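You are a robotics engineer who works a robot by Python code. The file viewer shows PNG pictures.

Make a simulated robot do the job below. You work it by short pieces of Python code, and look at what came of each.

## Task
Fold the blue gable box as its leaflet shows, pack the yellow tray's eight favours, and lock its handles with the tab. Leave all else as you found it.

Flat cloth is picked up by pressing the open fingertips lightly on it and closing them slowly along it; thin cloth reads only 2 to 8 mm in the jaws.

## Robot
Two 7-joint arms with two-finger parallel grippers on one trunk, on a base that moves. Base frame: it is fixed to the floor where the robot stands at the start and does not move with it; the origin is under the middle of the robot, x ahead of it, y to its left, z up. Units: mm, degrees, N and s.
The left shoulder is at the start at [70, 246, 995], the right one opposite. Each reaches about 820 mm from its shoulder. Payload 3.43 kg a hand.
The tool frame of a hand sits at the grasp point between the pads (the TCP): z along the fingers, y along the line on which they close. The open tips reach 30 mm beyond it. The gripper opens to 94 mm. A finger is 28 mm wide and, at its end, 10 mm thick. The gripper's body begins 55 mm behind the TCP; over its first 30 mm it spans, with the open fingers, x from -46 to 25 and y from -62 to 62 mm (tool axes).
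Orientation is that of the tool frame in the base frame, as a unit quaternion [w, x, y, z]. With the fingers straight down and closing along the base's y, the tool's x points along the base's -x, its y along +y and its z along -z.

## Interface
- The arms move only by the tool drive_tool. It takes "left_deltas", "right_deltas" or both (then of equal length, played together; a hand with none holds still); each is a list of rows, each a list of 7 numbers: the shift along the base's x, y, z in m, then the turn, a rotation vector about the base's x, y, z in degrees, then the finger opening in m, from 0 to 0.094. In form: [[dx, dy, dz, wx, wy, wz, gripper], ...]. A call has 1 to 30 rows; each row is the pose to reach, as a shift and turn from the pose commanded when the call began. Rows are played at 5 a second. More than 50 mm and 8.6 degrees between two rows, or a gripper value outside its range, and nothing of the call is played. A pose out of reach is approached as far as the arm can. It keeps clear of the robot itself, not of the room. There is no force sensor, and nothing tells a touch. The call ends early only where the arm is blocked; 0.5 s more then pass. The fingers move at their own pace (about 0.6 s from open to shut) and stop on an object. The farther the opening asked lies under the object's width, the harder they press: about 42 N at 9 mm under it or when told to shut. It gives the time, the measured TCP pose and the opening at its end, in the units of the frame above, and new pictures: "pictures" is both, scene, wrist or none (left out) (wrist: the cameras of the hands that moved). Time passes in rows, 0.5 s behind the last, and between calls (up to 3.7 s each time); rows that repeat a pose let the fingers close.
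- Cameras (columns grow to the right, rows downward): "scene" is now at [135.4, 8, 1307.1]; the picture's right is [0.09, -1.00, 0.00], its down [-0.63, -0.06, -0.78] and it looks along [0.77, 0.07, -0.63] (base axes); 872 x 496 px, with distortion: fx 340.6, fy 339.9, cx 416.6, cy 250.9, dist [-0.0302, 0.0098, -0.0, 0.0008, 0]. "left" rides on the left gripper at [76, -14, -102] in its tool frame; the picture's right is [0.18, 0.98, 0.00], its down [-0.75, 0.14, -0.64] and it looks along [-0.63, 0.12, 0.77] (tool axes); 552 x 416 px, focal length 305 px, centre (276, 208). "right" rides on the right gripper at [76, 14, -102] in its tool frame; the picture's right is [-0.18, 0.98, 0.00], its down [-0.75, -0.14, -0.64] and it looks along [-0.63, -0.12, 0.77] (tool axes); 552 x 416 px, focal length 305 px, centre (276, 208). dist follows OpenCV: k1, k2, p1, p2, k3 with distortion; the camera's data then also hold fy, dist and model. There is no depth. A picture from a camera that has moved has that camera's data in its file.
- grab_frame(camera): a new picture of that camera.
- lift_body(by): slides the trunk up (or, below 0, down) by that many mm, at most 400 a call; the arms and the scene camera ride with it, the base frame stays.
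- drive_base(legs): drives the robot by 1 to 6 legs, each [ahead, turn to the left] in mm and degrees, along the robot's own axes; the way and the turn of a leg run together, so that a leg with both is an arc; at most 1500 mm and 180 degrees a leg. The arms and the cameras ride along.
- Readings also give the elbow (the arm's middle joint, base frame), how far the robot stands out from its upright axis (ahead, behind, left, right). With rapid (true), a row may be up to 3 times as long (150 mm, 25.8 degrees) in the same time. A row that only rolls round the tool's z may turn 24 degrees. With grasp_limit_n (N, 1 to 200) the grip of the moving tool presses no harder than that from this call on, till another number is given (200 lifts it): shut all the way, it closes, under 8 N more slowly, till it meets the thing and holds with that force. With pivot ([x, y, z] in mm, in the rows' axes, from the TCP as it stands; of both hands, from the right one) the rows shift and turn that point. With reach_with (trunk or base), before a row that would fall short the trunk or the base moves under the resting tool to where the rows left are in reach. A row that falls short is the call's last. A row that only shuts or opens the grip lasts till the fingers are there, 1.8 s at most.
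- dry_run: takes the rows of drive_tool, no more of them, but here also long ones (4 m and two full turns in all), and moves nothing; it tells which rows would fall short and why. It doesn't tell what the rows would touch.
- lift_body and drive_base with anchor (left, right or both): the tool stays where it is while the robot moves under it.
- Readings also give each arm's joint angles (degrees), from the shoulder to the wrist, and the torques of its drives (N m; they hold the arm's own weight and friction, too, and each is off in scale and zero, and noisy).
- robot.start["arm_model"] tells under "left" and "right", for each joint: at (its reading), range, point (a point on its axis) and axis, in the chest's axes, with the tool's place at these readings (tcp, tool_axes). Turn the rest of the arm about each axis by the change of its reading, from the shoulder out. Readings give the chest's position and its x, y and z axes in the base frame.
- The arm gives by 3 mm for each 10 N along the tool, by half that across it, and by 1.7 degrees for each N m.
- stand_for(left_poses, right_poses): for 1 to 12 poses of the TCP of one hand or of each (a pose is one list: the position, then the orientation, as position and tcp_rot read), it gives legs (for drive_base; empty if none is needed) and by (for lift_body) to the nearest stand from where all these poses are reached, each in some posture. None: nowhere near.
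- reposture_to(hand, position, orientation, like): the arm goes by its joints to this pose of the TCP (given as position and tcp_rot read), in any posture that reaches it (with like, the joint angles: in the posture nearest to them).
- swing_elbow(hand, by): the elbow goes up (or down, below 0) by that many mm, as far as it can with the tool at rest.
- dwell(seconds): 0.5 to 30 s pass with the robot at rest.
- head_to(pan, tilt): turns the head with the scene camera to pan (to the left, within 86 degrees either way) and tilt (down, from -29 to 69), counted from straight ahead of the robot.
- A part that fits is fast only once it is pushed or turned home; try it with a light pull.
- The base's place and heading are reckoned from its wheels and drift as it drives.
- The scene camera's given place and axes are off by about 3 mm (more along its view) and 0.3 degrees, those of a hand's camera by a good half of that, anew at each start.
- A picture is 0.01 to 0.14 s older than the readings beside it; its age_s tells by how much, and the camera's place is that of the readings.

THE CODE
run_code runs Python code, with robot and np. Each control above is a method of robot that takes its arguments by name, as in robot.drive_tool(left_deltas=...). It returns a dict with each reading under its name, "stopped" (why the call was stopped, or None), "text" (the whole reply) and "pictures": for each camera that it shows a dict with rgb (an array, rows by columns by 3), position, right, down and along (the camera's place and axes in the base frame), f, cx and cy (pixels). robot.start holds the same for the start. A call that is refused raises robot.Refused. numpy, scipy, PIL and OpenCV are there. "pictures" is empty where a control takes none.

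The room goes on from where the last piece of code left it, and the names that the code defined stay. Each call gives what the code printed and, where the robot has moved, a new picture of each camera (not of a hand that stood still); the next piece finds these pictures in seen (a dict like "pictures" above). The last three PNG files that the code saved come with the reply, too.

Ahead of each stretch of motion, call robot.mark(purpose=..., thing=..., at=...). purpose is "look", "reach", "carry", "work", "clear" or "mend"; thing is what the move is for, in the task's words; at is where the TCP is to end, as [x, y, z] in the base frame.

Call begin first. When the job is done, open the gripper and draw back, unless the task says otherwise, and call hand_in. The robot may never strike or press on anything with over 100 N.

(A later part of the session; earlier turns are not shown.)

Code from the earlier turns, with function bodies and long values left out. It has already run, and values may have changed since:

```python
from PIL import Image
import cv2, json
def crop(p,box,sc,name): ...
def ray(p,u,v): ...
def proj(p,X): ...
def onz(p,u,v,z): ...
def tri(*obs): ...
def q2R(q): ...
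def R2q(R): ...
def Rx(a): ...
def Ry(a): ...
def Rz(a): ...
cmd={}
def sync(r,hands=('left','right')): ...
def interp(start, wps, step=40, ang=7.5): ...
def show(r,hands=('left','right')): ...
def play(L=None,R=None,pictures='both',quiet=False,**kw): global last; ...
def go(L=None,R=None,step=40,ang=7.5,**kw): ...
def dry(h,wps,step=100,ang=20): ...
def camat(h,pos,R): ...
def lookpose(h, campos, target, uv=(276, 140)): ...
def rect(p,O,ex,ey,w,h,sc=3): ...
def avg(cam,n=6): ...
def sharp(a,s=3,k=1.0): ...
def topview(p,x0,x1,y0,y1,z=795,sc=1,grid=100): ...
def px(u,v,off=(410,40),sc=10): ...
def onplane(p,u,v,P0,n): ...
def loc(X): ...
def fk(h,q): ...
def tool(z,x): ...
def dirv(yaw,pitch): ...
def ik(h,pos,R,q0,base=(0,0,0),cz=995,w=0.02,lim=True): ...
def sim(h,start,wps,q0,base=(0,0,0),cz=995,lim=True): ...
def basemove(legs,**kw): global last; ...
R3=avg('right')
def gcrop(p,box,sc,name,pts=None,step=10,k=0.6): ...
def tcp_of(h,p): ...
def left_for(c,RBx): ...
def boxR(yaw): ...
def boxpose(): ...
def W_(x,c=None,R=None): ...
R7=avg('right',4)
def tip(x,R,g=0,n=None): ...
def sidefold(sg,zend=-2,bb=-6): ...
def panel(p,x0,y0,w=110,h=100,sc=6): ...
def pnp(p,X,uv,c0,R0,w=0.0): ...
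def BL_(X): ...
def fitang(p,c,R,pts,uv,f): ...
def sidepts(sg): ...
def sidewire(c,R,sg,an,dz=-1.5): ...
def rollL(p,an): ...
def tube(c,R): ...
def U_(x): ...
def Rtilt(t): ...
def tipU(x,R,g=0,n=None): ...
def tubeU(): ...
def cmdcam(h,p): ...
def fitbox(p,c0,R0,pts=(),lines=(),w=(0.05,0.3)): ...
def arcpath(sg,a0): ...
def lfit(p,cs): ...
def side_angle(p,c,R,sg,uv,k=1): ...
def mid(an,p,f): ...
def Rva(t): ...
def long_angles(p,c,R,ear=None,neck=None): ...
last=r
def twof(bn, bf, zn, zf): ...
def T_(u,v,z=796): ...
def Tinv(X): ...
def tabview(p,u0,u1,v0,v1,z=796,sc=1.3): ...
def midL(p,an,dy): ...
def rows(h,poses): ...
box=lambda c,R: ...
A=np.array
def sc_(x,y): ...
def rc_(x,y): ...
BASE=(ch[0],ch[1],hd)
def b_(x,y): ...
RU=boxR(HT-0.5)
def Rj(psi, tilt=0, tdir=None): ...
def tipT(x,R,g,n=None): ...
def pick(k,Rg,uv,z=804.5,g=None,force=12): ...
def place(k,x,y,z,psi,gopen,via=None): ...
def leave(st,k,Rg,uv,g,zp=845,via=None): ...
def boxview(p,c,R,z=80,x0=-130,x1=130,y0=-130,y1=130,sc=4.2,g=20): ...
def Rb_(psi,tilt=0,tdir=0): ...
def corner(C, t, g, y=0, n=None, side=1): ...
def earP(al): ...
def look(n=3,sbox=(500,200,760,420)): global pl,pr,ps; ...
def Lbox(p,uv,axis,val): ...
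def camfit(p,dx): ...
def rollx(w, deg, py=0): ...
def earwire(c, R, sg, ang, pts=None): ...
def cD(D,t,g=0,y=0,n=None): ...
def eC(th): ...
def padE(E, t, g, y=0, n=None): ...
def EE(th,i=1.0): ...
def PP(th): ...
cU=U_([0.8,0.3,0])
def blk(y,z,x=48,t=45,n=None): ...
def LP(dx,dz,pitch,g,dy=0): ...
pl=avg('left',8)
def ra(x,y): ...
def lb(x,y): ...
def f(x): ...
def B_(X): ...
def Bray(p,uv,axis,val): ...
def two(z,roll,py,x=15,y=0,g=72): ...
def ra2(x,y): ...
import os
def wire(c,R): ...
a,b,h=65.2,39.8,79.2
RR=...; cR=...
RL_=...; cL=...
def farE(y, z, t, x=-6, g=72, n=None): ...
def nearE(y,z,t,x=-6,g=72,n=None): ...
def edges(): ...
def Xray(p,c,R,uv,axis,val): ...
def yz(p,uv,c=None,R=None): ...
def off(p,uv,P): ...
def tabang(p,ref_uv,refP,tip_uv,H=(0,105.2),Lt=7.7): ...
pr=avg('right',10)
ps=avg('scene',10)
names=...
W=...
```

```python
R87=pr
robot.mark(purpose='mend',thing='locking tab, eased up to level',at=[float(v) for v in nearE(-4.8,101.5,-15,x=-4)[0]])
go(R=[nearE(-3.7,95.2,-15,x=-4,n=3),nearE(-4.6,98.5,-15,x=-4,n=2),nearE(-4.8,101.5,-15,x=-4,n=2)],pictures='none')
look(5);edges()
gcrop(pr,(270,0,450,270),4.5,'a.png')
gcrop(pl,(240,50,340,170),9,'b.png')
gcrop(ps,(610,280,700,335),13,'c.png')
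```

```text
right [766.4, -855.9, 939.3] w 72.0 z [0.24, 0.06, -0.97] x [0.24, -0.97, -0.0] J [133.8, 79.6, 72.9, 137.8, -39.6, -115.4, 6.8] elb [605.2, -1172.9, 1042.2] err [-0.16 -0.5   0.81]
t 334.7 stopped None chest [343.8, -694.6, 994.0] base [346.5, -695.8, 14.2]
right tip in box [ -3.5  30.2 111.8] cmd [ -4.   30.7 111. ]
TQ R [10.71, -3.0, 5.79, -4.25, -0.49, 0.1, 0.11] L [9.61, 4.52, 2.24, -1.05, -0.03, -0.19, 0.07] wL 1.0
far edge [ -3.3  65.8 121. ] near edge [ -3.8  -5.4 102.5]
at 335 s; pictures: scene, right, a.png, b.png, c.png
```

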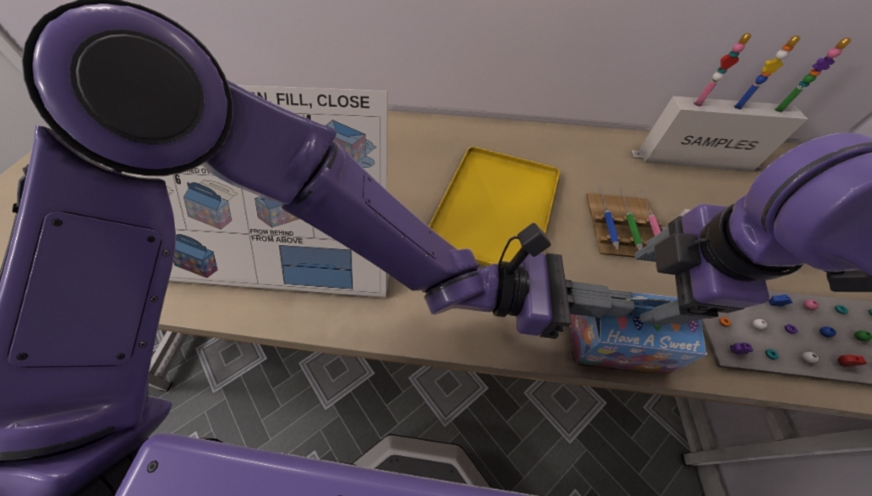

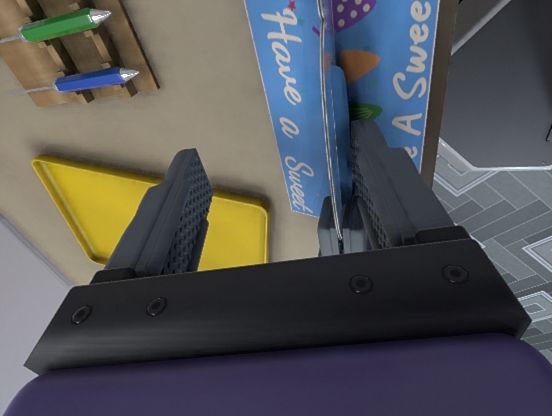

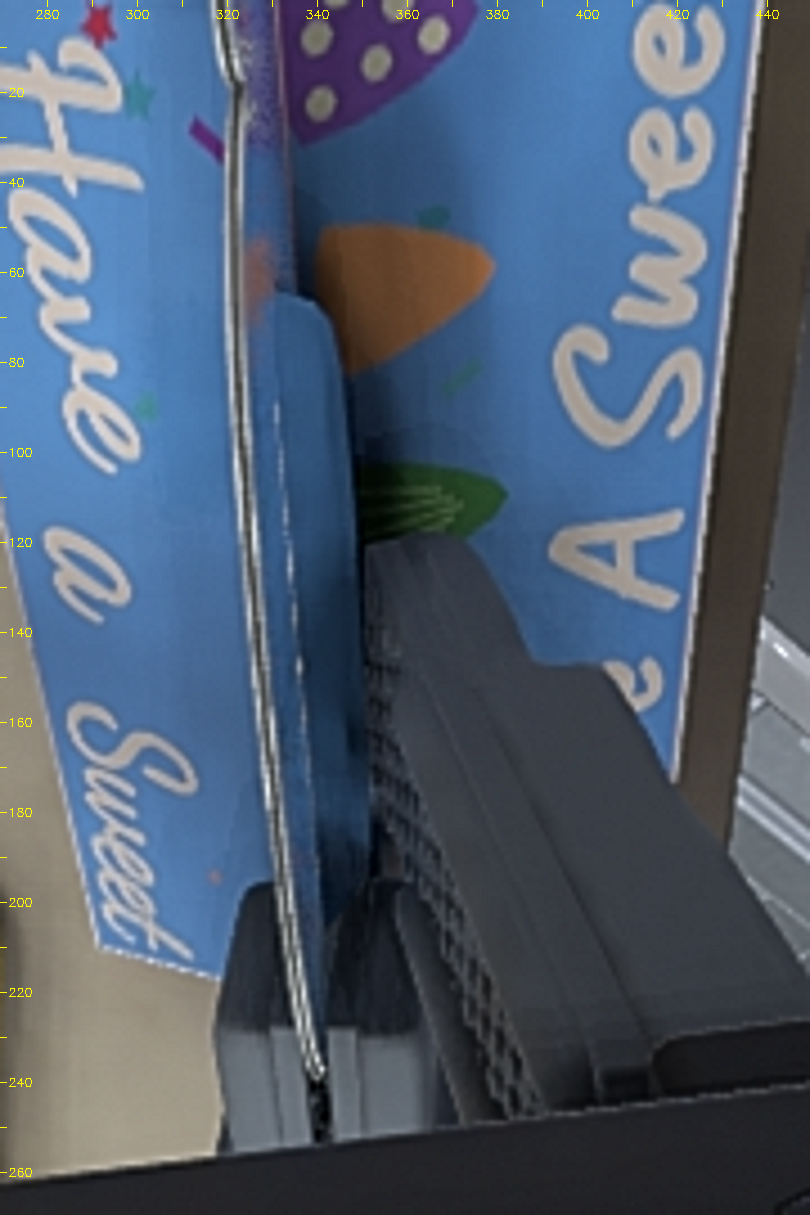

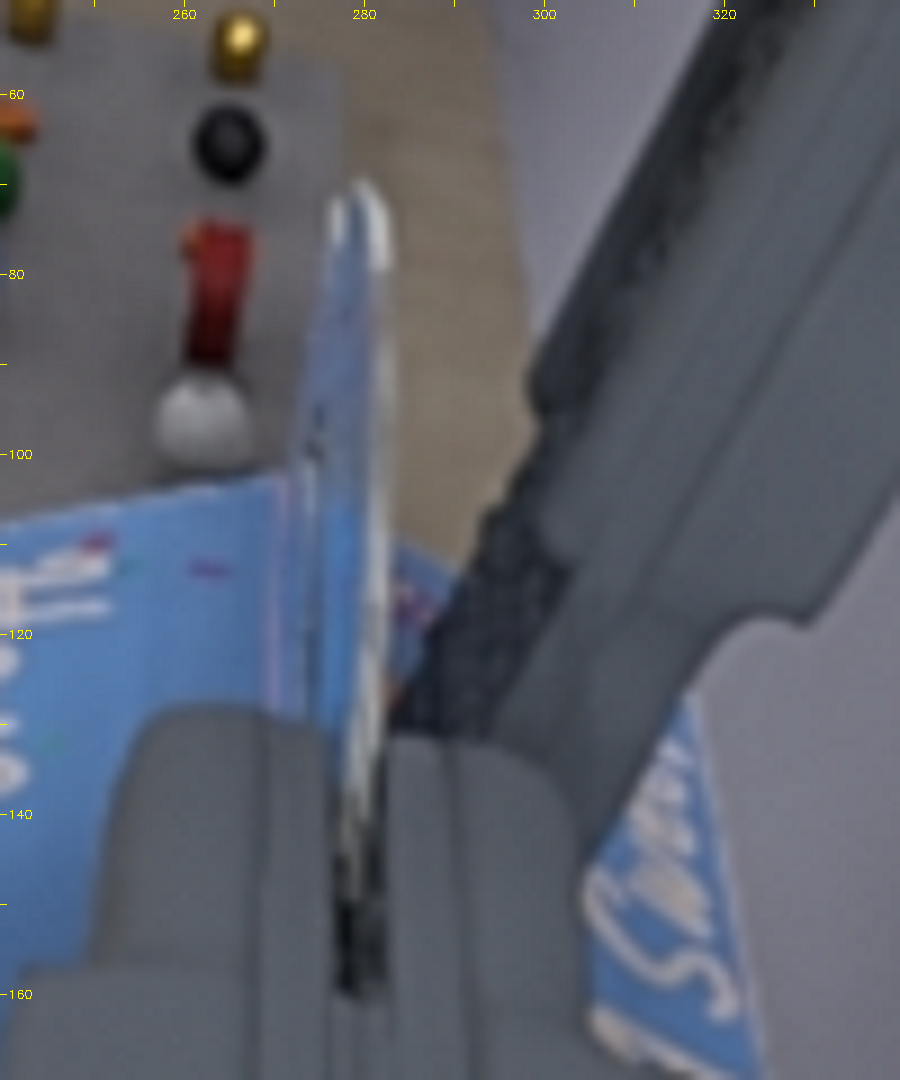

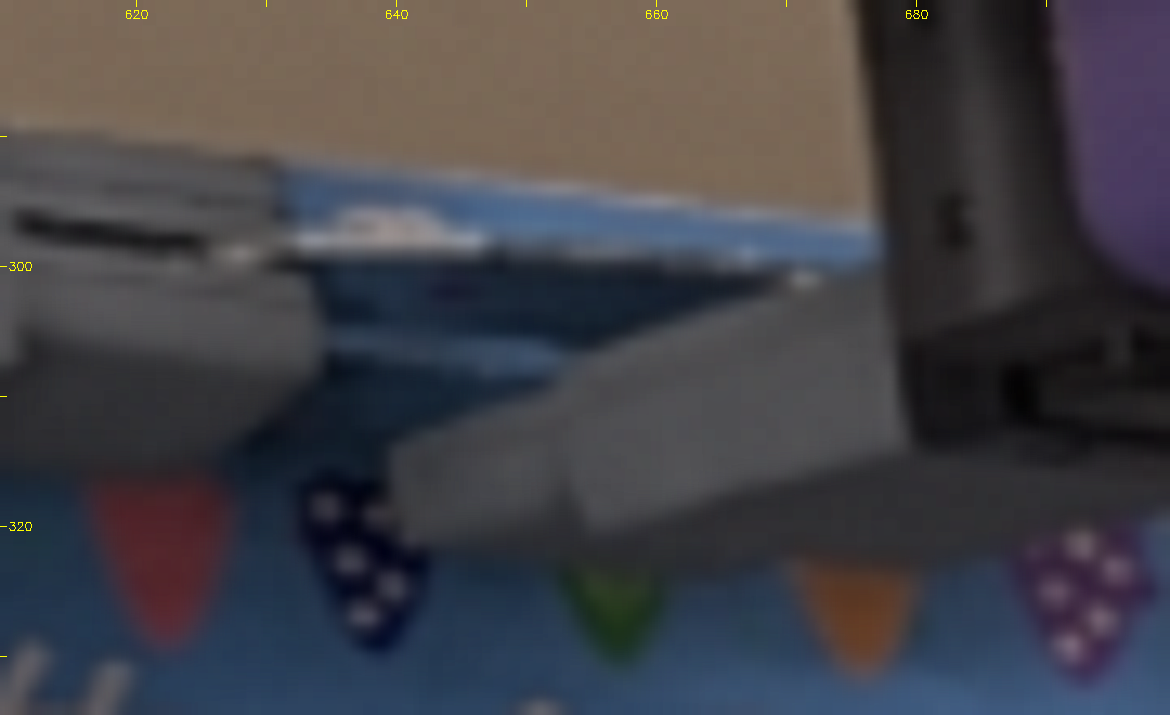

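```python
pr=avg('right',10);R88=pr
gcrop(R87,(300,45,360,165),9,'a.png',step=5)
gcrop(R88,(310,40,370,160),9,'b.png',step=5)
Image.fromarray(np.hstack([np.array(Image.open('a.png')),np.array(Image.open('b.png'))])).save('a.png')
os.remove('b.png')
Rl=q2R(last['left_tcp_rot']);print('left tip',B_(A(last['left_position'])+30*Rl.apply([0,0,1])),RU.inv().apply(Rl.apply(np.eye(3))))
for p in (R87,R88): print(B_(p['position']))
print(last['left_joint angles'],last['right_joint angles'])
```

```text
left tip [-34.84  -1.3  112.55] [[ 0.03 -0.    1.  ]
 [ 0.01 -1.   -0.  ]
 [ 1.    0.01 -0.03]]
[ 71.7  -21.72 229.6 ]
[ 72.41 -17.67 236.2 ]
[131.5, -3.0, 45.7, 116.3, 133.6, -58.1, 19.2] [133.8, 79.6, 72.9, 137.8, -39.6, -115.4, 6.8]
at 335 s; pictures: a.png
```

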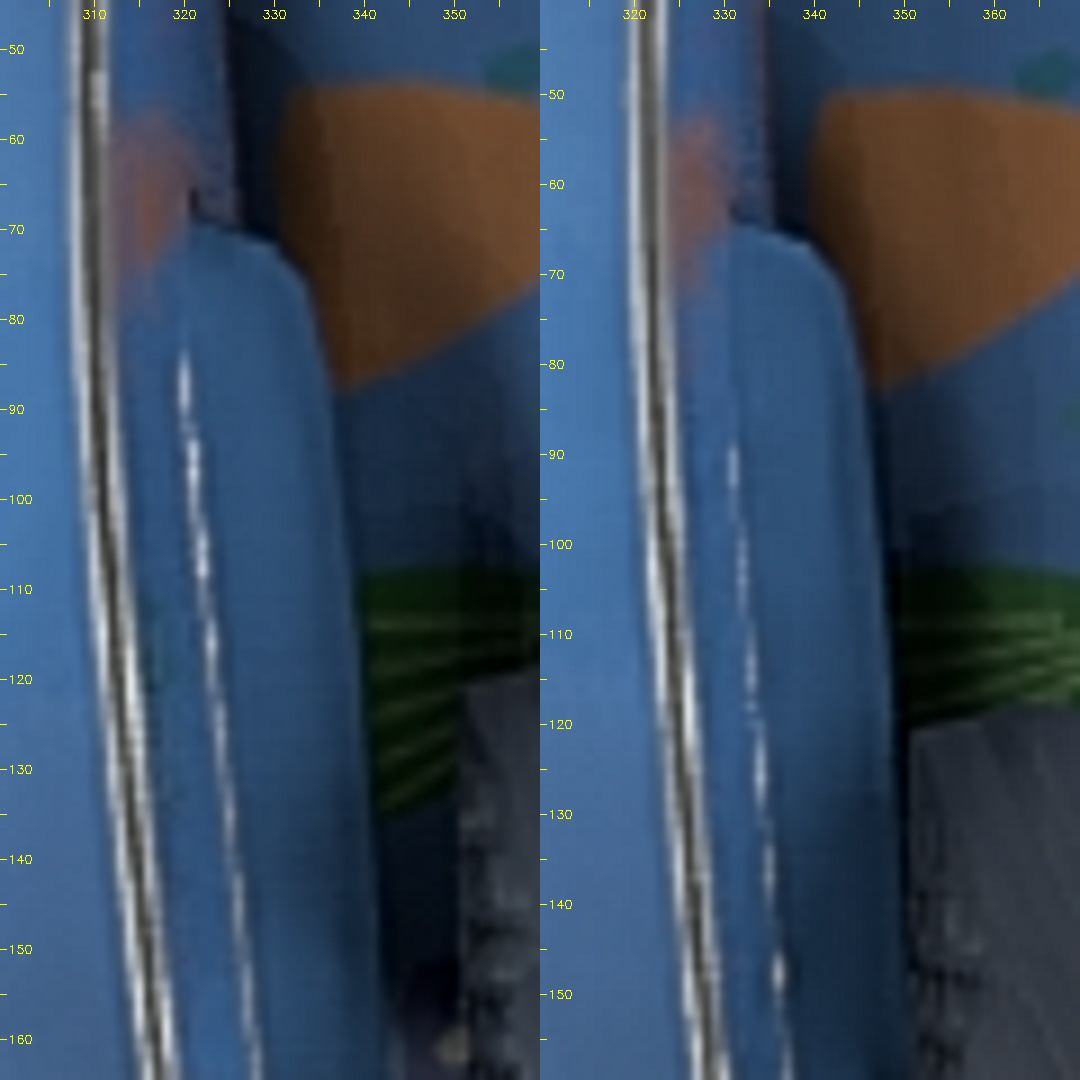

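```python
def rampE(x,z,ys=-4.8,p=45,g=72,n=None):
    # jaws along x, top leans to +x by p; (x,z): tip edge of the +x finger's pad; ys: its side next to the handle
    pr_=np.radians(p);w=(g+1.5)/2
    return tipU([x-w*np.cos(pr_),ys-13.75,z+w*np.sin(pr_)],Rb_(0,p,0),g,n)
w=rampE(40,101);print('tool x in box',RU.inv().apply(w[1].apply([1,0,0])),'z',RU.inv().apply(w[1].apply([0,0,1])))
def hand_pts(p,R,g):
    P=[]
    for s in(1,-1):
        for z in list(range(30,-56,-5)):
            T=10 if z>10 else 14 if z>-30 else 20
            for x in np.linspace(-14,14,8):
                for y in np.linspace(0,T,5): P.append((x,s*(g/2+y),z))
    for x in np.linspace(-46,25,8):
        for y in np.linspace(-62,62,14): P+=[(x,y,-55),(x,y,-85)]
    for x in(58,94):
        for y in(-4,32):
            for z in(-84,-120): P.append((x,y,z))
    return RU.inv().apply(p+R.apply(A(P,float))-cU)
def dbox(P,lo,hi): return np.linalg.norm(np.maximum(np.maximum(A(lo)-P,P-A(hi)),0),axis=1)
def clear(p,R,g):
    P=hand_pts(p,R,g)-[-2.7,-0.8,1.6]
    roof=np.maximum((P[:,2]-(94-0.364*abs(P[:,1])))*0.94,dbox(P,(-65.2,-40,0),(65.2,40,94)))
    roof=np.where((abs(P[:,0])<65.2)&(abs(P[:,1])<40),(P[:,2]-(94-0.364*abs(P[:,1])))*0.94,roof)
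    return [round(float(v),1) for v in (roof.min(),dbox(P,(-65,-1,93),(65,1,130)).min(),dbox(P,(-36,-6,100),(36,0,105)).min(),min(dbox(P,(-125,-15,97),(-32,15,127)).min(),dbox(P,(-260,-62,60),(-115,62,210)).min()))]
W=[nearE(-14,116,-12,x=0),tipU([8,8,146],Rb_(72,8,300),72),tipU([14,-12,150],Rb_(35,24,350),72),rampE(46,118,-8,42),rampE(41,101.5)]
for i,ps_ in enumerate(interp(cmd['right'],W)): print(i,np.round(B_(ps_[0]+30*ps_[1].apply([0,0,1])),0),clear(*ps_))
sim('right',cmd['right'],W,last['right_joint angles'],BASE)
dry('right',W);
```

```text
tool x in box [ 0. -1.  0.] z [-0.71 -0.   -0.71]
0 [ -0.  22. 124.] [23.6, 11.5, 11.5, 20.7]
1 [  3.  17. 131.] [33.3, 14.8, 21.1, 19.7]
2 [  5.  13. 138.] [43.1, 17.9, 30.8, 20.1]
3 [  8.   8. 146.] [52.8, 23.6, 40.4, 24.6]
4 [  9.   4. 146.] [55.8, 26.2, 43.6, 25.7]
5 [ 10.   1. 147.] [53.7, 27.3, 45.3, 27.5]
6 [ 11.  -3. 147.] [49.4, 20.3, 40.6, 29.8]
7 [ 12.  -6. 148.] [45.1, 13.5, 36.8, 32.5]
8 [ 13.  -9. 149.] [41.0, 7.1, 34.1, 35.6]
9 [ 14. -12. 150.] [36.4, 2.6, 32.8, 38.9]
10 [ 15. -14. 148.] [31.3, 0.0, 29.7, 39.9]
11 [ 16. -16. 147.] [28.8, 0.0, 26.8, 41.0]
12 [ 16. -18. 146.] [25.8, 0.0, 24.1, 42.2]
13 [ 17. -19. 145.] [23.0, 0.0, 21.5, 43.5]
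14 [ 18. -21. 144.] [19.3, 0.0, 19.1, 44.9]
15 [ 19. -22. 143.] [17.6, 5.9, 17.0, 46.5]
16 [ 15. -19. 127.] [0.7, 2.7, 7.2, 34.4]
[ 136.   79.   73.  136.  -33. -120.    8.] err 0.0 elb [  605. -1172.  1048.] wr [ 722. -871. 1137.]
[ 140.   81.   72.  132.  -21. -125.   26.] err 0.0 elb [  597. -1176.  1047.] wr [ 733. -892. 1162.]
[ 140.   95.   72.  131.  -15. -120.   52.] err 0.0 elb [  554. -1197.   990.] wr [ 743. -971. 1149.]
[ 135.  105.   71.  128.   -8. -115.   74.] err 0.0 elb [  518. -1202.   954.] wr [  765. -1031.  1105.]
[ 134.  107.   68.  128.  -11. -111.   69.] err 0.0 elb [  511. -1202.   946.] wr [  769. -1035.  1082.]
every row is in reach
at 335 s; pictures: scene
```

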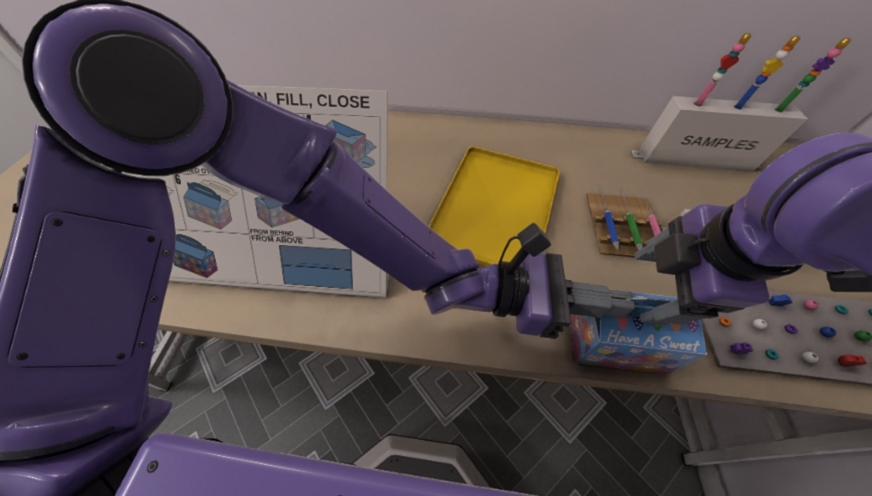

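```python
W=[nearE(-15,117,-12,x=0,n=2),tipU([8,2,146],Rb_(75,8,300),72),tipU([14,-36,148],Rb_(40,20,350),72),rampE(47,118,-11,41),rampE(42,102.5,n=3)]
for i,ps_ in enumerate(interp(cmd['right'],W)): print(i,np.round(B_(ps_[0]+30*ps_[1].apply([0,0,1])),0),clear(*ps_))
dry('right',W);
```

```text
0 [ -2.  26. 118.] [15.9, 7.4, 3.7, 18.7]
1 [ -0.  21. 125.] [24.9, 12.5, 12.9, 20.7]
2 [  3.  15. 132.] [34.8, 17.7, 23.2, 20.6]
3 [  5.   8. 139.] [44.8, 22.9, 33.3, 22.6]
4 [  8.   2. 146.] [54.8, 29.8, 43.4, 28.3]
5 [  9.  -5. 146.] [55.9, 27.9, 46.7, 30.6]
6 [ 10. -11. 146.] [50.8, 19.2, 40.9, 33.6]
7 [ 11. -18. 147.] [45.7, 11.6, 36.9, 36.9]
8 [ 12. -24. 147.] [41.5, 7.8, 35.2, 40.4]
9 [ 13. -30. 147.] [40.4, 6.2, 34.5, 43.9]
10 [ 14. -36. 148.] [41.5, 7.4, 34.2, 47.4]
11 [ 15. -35. 147.] [37.8, 3.6, 31.1, 45.3]
12 [ 15. -34. 146.] [33.9, 0.7, 28.2, 43.7]
13 [ 16. -32. 145.] [30.0, 0.0, 25.5, 42.5]
14 [ 17. -31. 144.] [26.8, 1.5, 23.2, 42.1]
15 [ 18. -29. 143.] [23.8, 3.8, 21.1, 42.5]
16 [ 18. -27. 143.] [21.1, 6.3, 19.4, 43.9]
17 [ 19. -25. 142.] [18.8, 8.9, 18.2, 45.8]
18 [ 18. -23. 138.] [13.0, 6.9, 13.4, 42.3]
19 [ 17. -21. 133.] [7.3, 4.8, 10.0, 39.0]
20 [ 16. -19. 128.] [1.6, 2.8, 8.2, 35.8]
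every row is in reach
at 335 s; pictures: scene
```

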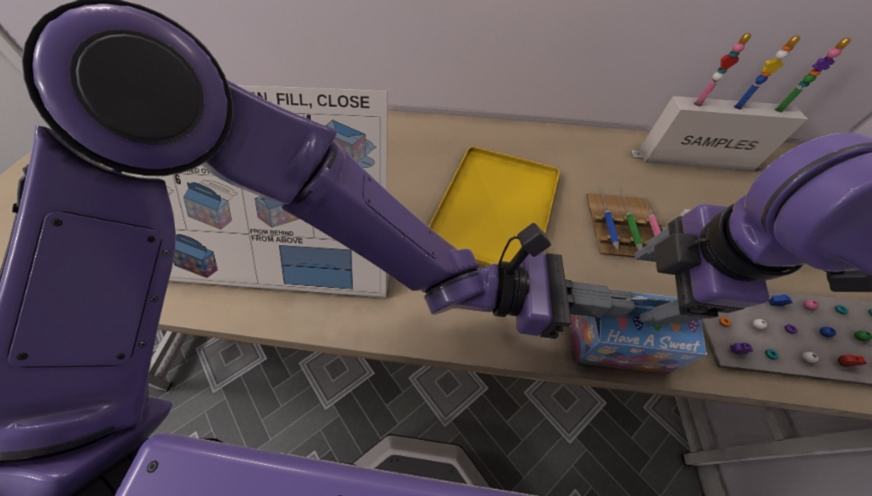

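```python
W=[nearE(-15,117,-12,x=0,n=2),tipU([8,0,146],Rb_(75,8,300),72),tipU([14,-46,153],Rb_(40,20,350),72),rampE(47,120,-16,41),rampE(42,103,-5.5,n=3)]
C=A([clear(*ps_) for ps_ in interp(cmd['right'],W)]);print(C[:,1],C.min(0))
if C[1:-2,1].min()>7:
    robot.mark(purpose='mend',thing='locking tab, bent too far down',at=[float(v) for v in W[-1][0]])
    go(R=W,pictures='none')
    look(5);edges()
```

```text
[ 7.4 12.5 18.4 24.2 31.7 25.6 17.2 12.8 10.8 13.1 15.4 10.7  7.3  7.1  8.7 10.3 12.  13.9 10.4  6.9  3.4] [ 2.3  3.4  3.7 18.7]
right [736.4, -904.7, 950.0] w 72.1 z [-0.18, 0.69, -0.7] x [-0.97, -0.24, 0.0] J [133.6, 106.7, 68.7, 127.6, -9.8, -110.8, 69.4] elb [515.4, -1201.5, 945.3] err [0.71 0.96 1.3 ]
t 339.4 stopped None chest [343.8, -694.5, 993.5] base [346.5, -695.8, 14.2]
right tip in box [ 15.  -18.4 130.5] cmd [ 16.  -19.2 129. ]
TQ R [6.06, -5.29, 5.46, -0.58, 0.6, 0.63, 0.04] L [10.03, 6.31, 2.13, -1.92, 0.26, -0.27, 0.05] wL 1.0
far edge [-10.7 -18.3 156.8] near edge [ 40.8 -18.5 104.2]
at 339 s; pictures: scene, right, a.png, b.png, c.png
```

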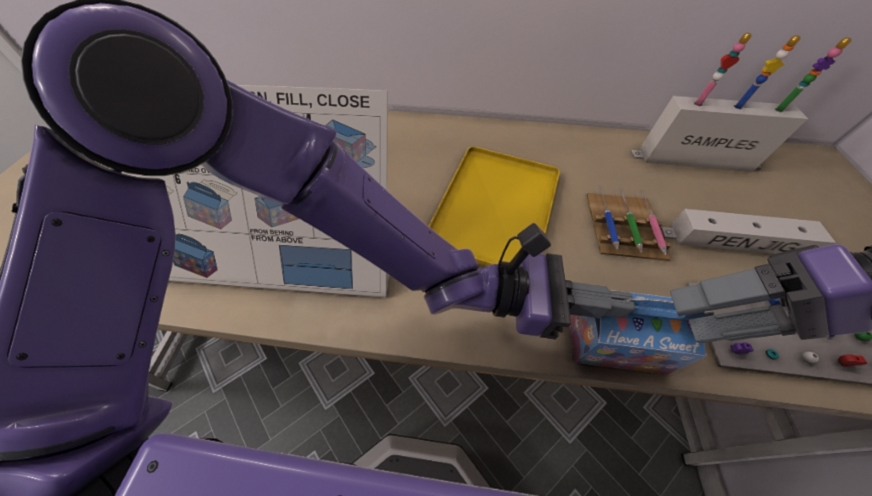

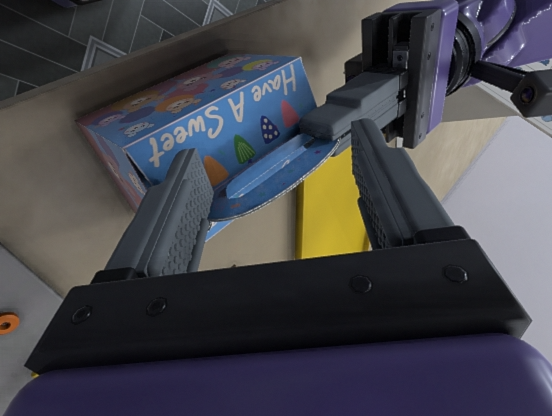

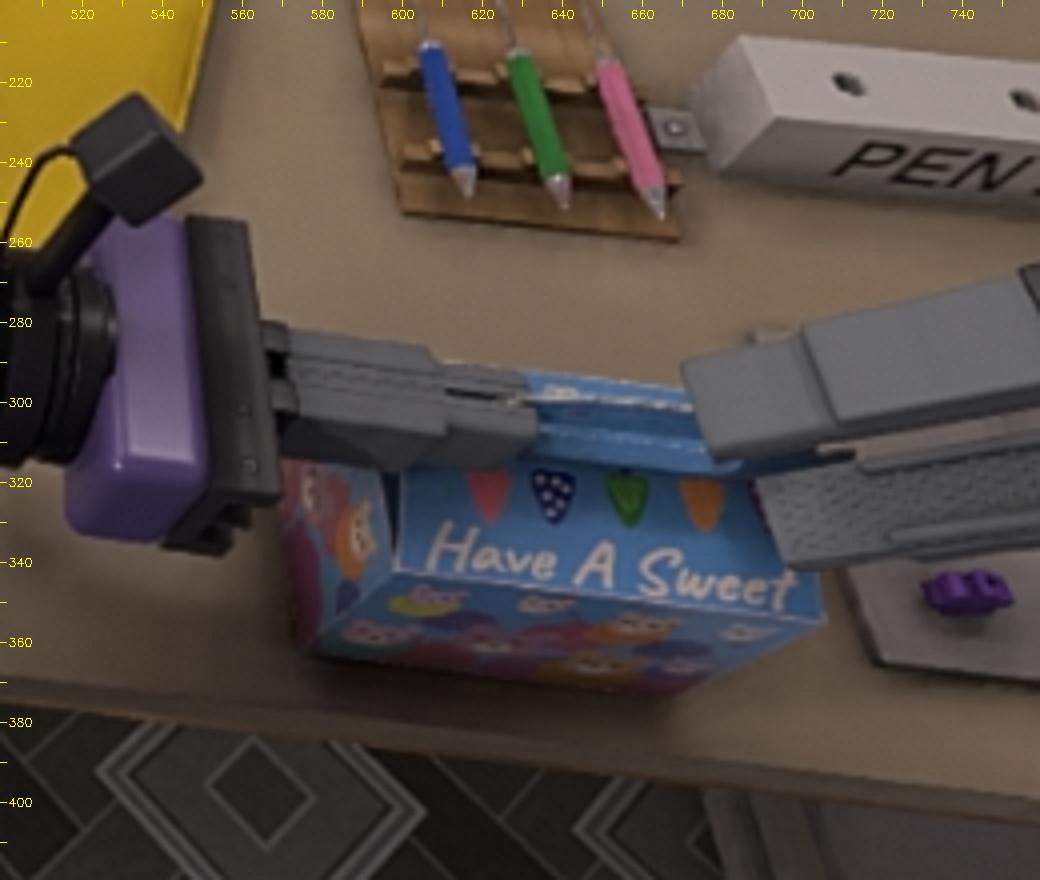

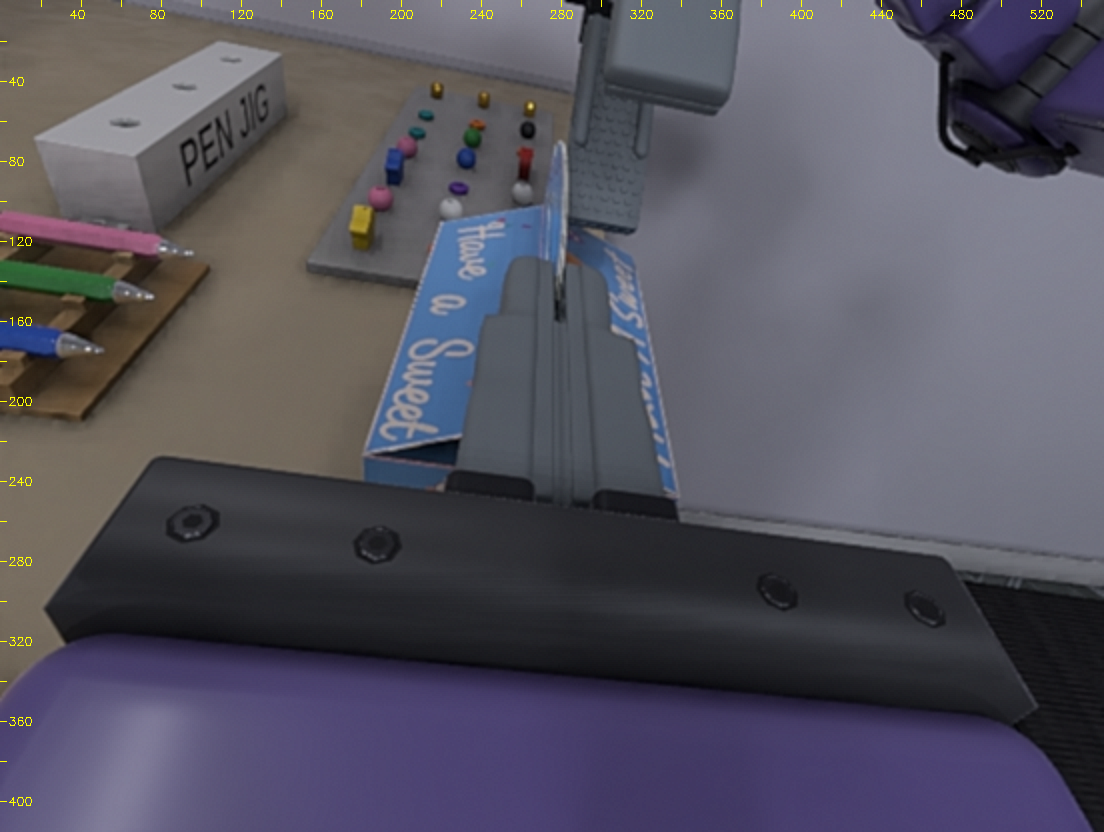

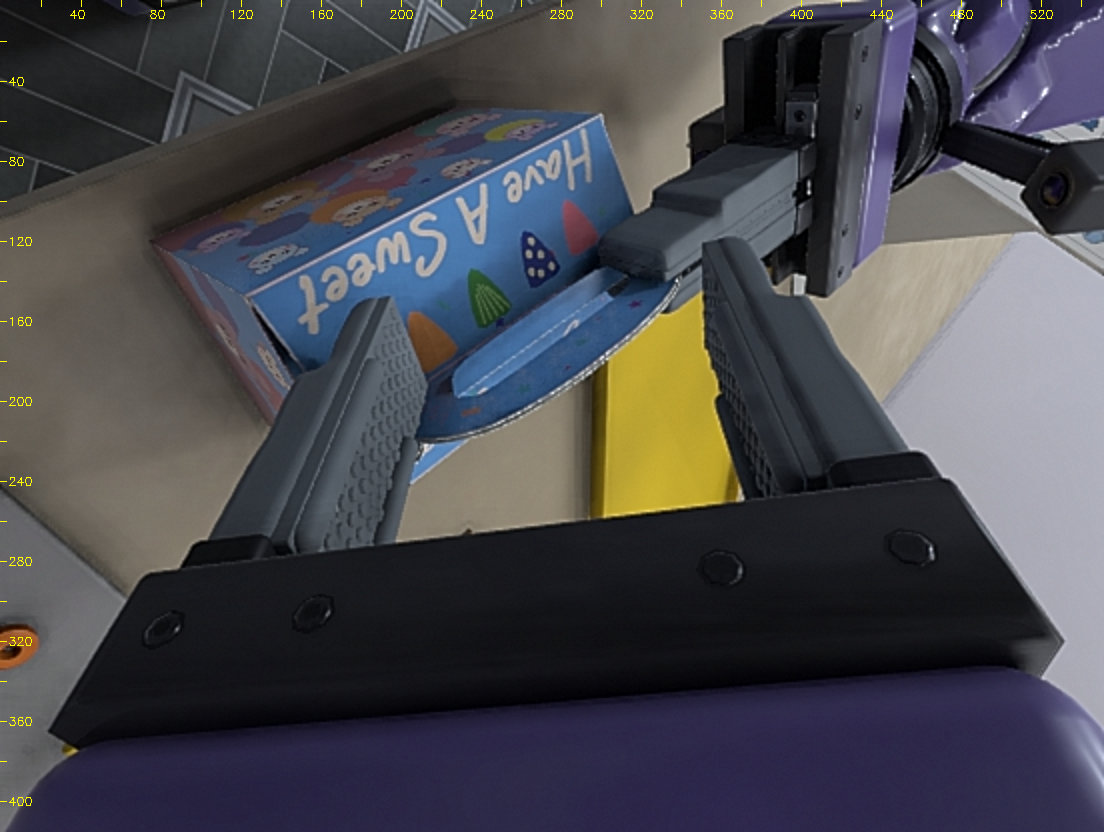

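```python
pr=avg('right',8);R89=pr;L89=pl
c3,R3_=fitbox(pr,cR,RR,pts=[((a,-b,h),(123.5,145.5)),((-a,-b,h),(300.5,56.5)),((a,-b,0),(74.5,120)),((-a,-b,0),(228,53.5))])
print('box in reading frame',B_(c3),np.degrees((RU.inv()*R3_).as_rotvec()))
gcrop(pr,(190,150,280,230),12,'a.png',step=5)
gcrop(pl,(255,60,335,140),11,'b.png',step=5)
gcrop(ps,(640,285,720,345),13,'c.png',step=5)
```

```text
shift [ 2.63  1.65 -0.26] turn [ 0.37 -0.82 -0.7 ] res [ 0.16  0.22 -0.43 -0.3  -0.25 -0.21  0.57  0.26]
box in reading frame [-0.27  0.12  0.76] [ 0.25 -0.74 -0.09]
at 339 s; pictures: a.png, b.png, c.png
```

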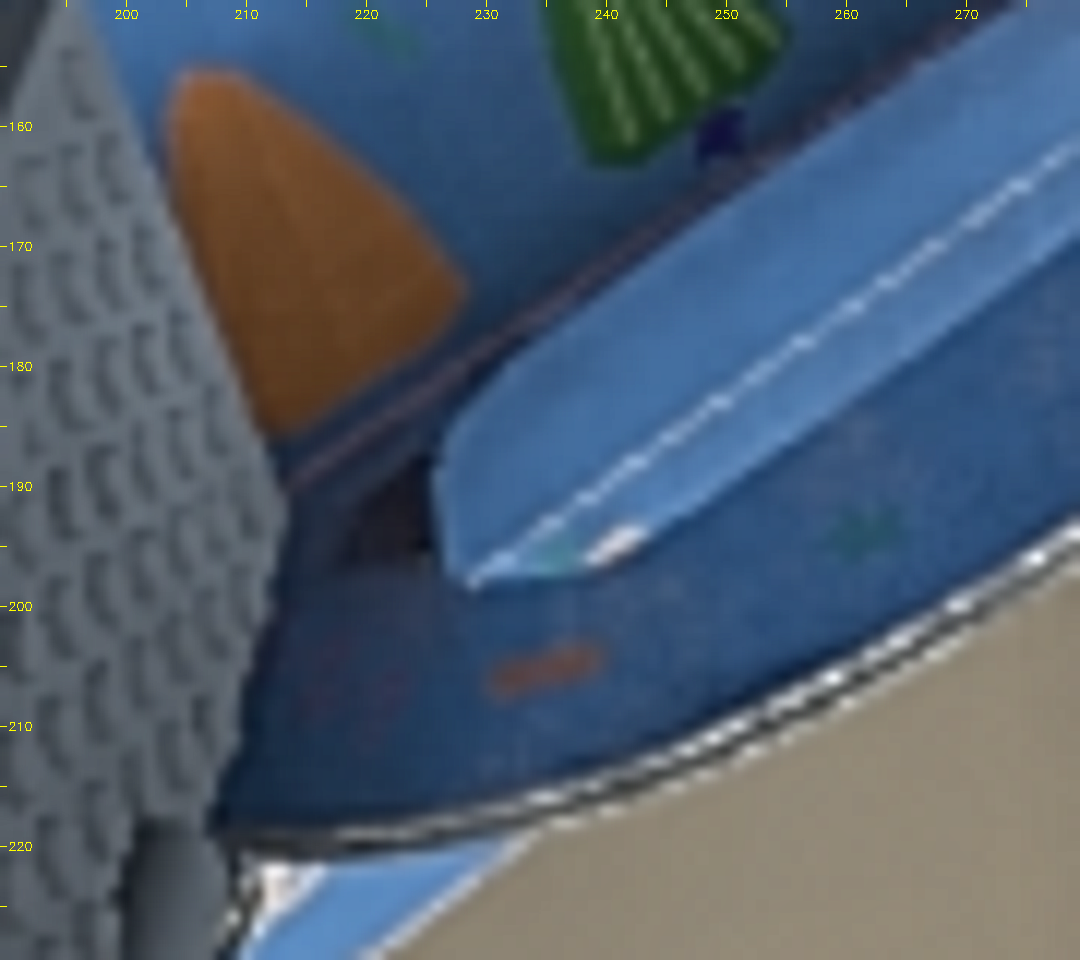

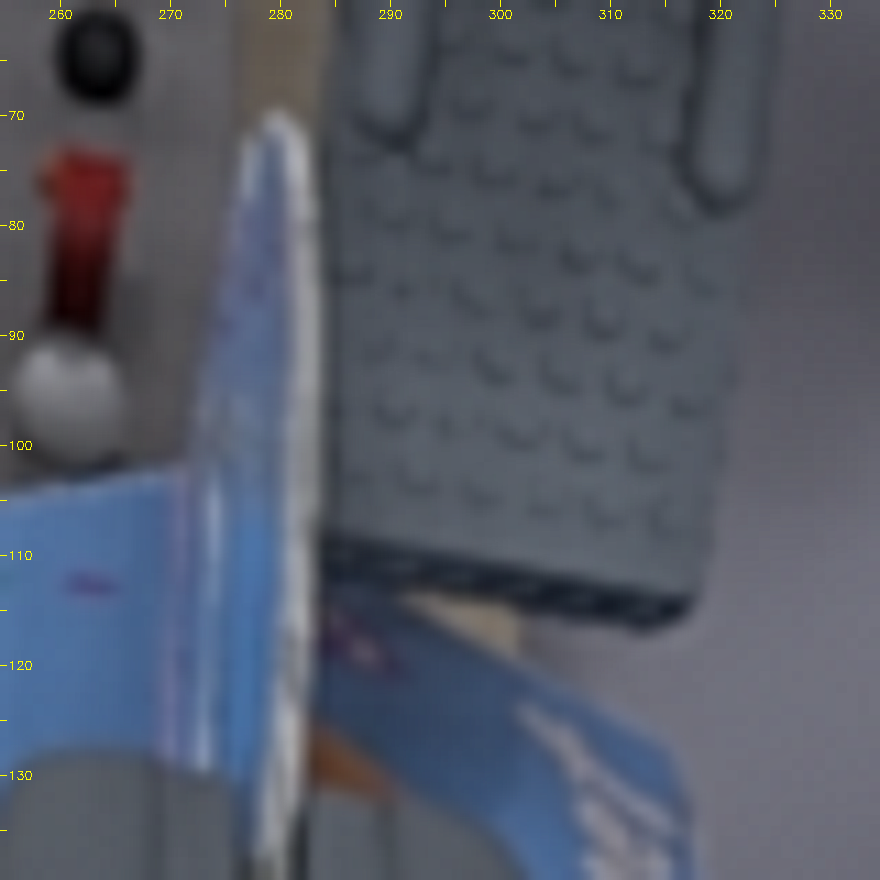

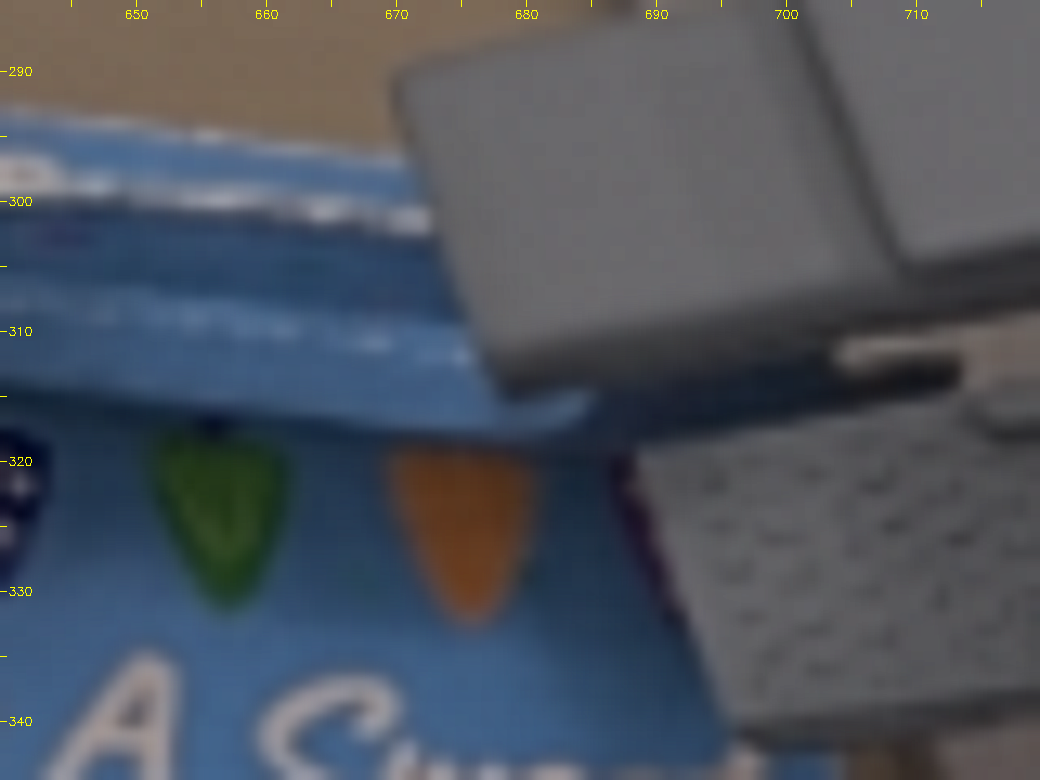

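```python
print('hinge end',Xray(pr,c3,R3_,(228.5,198.5),1,0.3),'hinge',Xray(pr,c3,R3_,(256,178),1,0.3),'slot top',Xray(pr,c3,R3_,(265,180),1,-0.8),'ridge',Xray(pr,c3,R3_,(230,179),1,-0.8),Xray(pr,c3,R3_,(260,158.2),1,-0.8))
def tabpts(p,c,R,uvs,ph,H=(0.3,105.2)):
    out=[]
    for uv in uvs:
        o_,d=ray(p,*uv);o_=R.inv().apply(o_-c);d=R.inv().apply(d);t=A([0,-np.sin(np.radians(ph)),np.cos(np.radians(ph))]);n=np.cross([1,0,0],t);H3=A([0,*H])
        X=o_+d*((H3-o_)@n)/(d@n);out.append((round(float(X[0]),1),round(float((X-H3)@t),1)))
    return out
Hh=Xray(pr,c3,R3_,(256,178),1,0.3)
for ph in(110,120,130,140): print(ph,tabpts(pr,c3,R3_,[(227,197),(225.7,190),(227,185),(232,180),(250,166.3)],ph,(0.3,Hh[2])))
Rr=q2R(last['right_tcp_rot']);P_=A(last['right_position'])
for nm,xl in(('far corner',(-13.5,-36.8,30)),('near corner',(13.5,-36.8,30))):
    X=P_+Rr.apply(xl);print(nm,R3_.inv().apply(X-c3),proj(pr,X))
o_,d=ray(pr,213.3,192.5);ol=Rr.inv().apply(o_-P_);dl=Rr.inv().apply(d);Xl=ol+dl*(30-ol[2])/dl[2];print(Xl,R3_.inv().apply(P_+Rr.apply(Xl)-c3))
o_,d=ray(pr,194.3,148);dl=Rr.inv().apply(d);Xl=ol+dl*(30-ol[2])/dl[2];print(Xl,R3_.inv().apply(P_+Rr.apply(Xl)-c3))
print('left cam: pad corner',Xray(pl,cL,RL_,(318,113.5),0,42),Xray(pl,cL,RL_,(284,108),0,42))
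```

```text
hinge end [ 37.6   0.3 107.8] hinge [ 16.3   0.3 107.4] slot top [ 16.1  -0.8 115.1] ridge [25.7 -0.8 95. ] [ 0.7 -0.8 94.9]
110 [(37.8, 0.9), (36.4, 4.5), (34.3, 6.4), (30.2, 7.1), (16.2, 7.7)]
120 [(37.7, 0.9), (36.1, 4.4), (33.8, 6.2), (29.7, 6.9), (15.5, 7.5)]
130 [(37.7, 0.9), (35.8, 4.4), (33.3, 6.2), (29.1, 6.9), (14.8, 7.5)]
140 [(37.6, 0.9), (35.4, 4.5), (32.9, 6.4), (28.6, 7.1), (14.0, 7.7)]
far corner [ 42.44  -4.62 102.89] [[213.42 193.4 ]]
near corner [ 42.46 -31.62 103.11] [[195.65 149.17]]
[-12.91 -36.68  30.  ] [ 42.36  -5.21 102.98]
[ 14.22 -37.22  30.  ] [ 42.75 -32.34 102.81]
left cam: pad corner [ 42.  -31.8 103.3] [ 42.   -7.1 102.8]
at 339 s; pictures: none, as the robot has not moved
```

```python
W=[rampE(39,102.6,-3.6,60,n=2),rampE(30.5,102.5,-3.5,60,n=4),rampE(29.5,104.9,-3.5,60,n=2)]
print([clear(*ps_) for ps_ in interp(cmd['right'],W)])
r=dry('right',W)
if 'every row is in reach' in r['text']:
    robot.mark(purpose='mend',thing='locking tab, eased up to level',at=[float(v) for v in W[-1][0]])
    go(R=W,pictures='none')
    look(6);edges()
    gcrop(pr,(180,100,340,230),7,'a.png',step=5)
    gcrop(pl,(255,60,335,140),11,'b.png',step=5)
```

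```text
[[0.7, 2.5, 6.7, 44.1], [-0.1, 1.5, 5.3, 52.6], [-0.1, 1.5, 3.2, 51.1], [-0.1, 1.5, 1.1, 49.6], [-0.2, 1.5, 0.0, 48.2], [-0.2, 1.4, 0.0, 46.8], [0.9, 1.4, 0.0, 47.5], [2.1, 1.4, 0.0, 48.2]]
every row is in reach
right [737.3, -906.2, 950.6] w 72.2 z [-0.22, 0.84, -0.5] x [-0.97, -0.24, 0.01] J [133.7, 111.3, 63.7, 124.8, -3.9, -105.3, 59.8] elb [496.6, -1196.9, 927.9] err [-0.3  -1.14  0.37]
t 341.3 stopped None chest [343.8, -694.7, 993.5] base [346.5, -695.8, 14.2]
right tip in box [ 12.1 -18.  137.2] cmd [ 11.1 -17.3 136.7]
TQ R [7.1, -6.76, 6.13, 1.65, 1.13, 0.95, 0.07] L [9.6, 6.09, 2.4, -1.56, 0.22, -0.18, 0.03] wL 1.0
far edge [ -6.2 -17.8 169.1] near edge [ 30.5 -18.2 105.2]
at 342 s; pictures: scene, right, c.png, a.png, b.png
```

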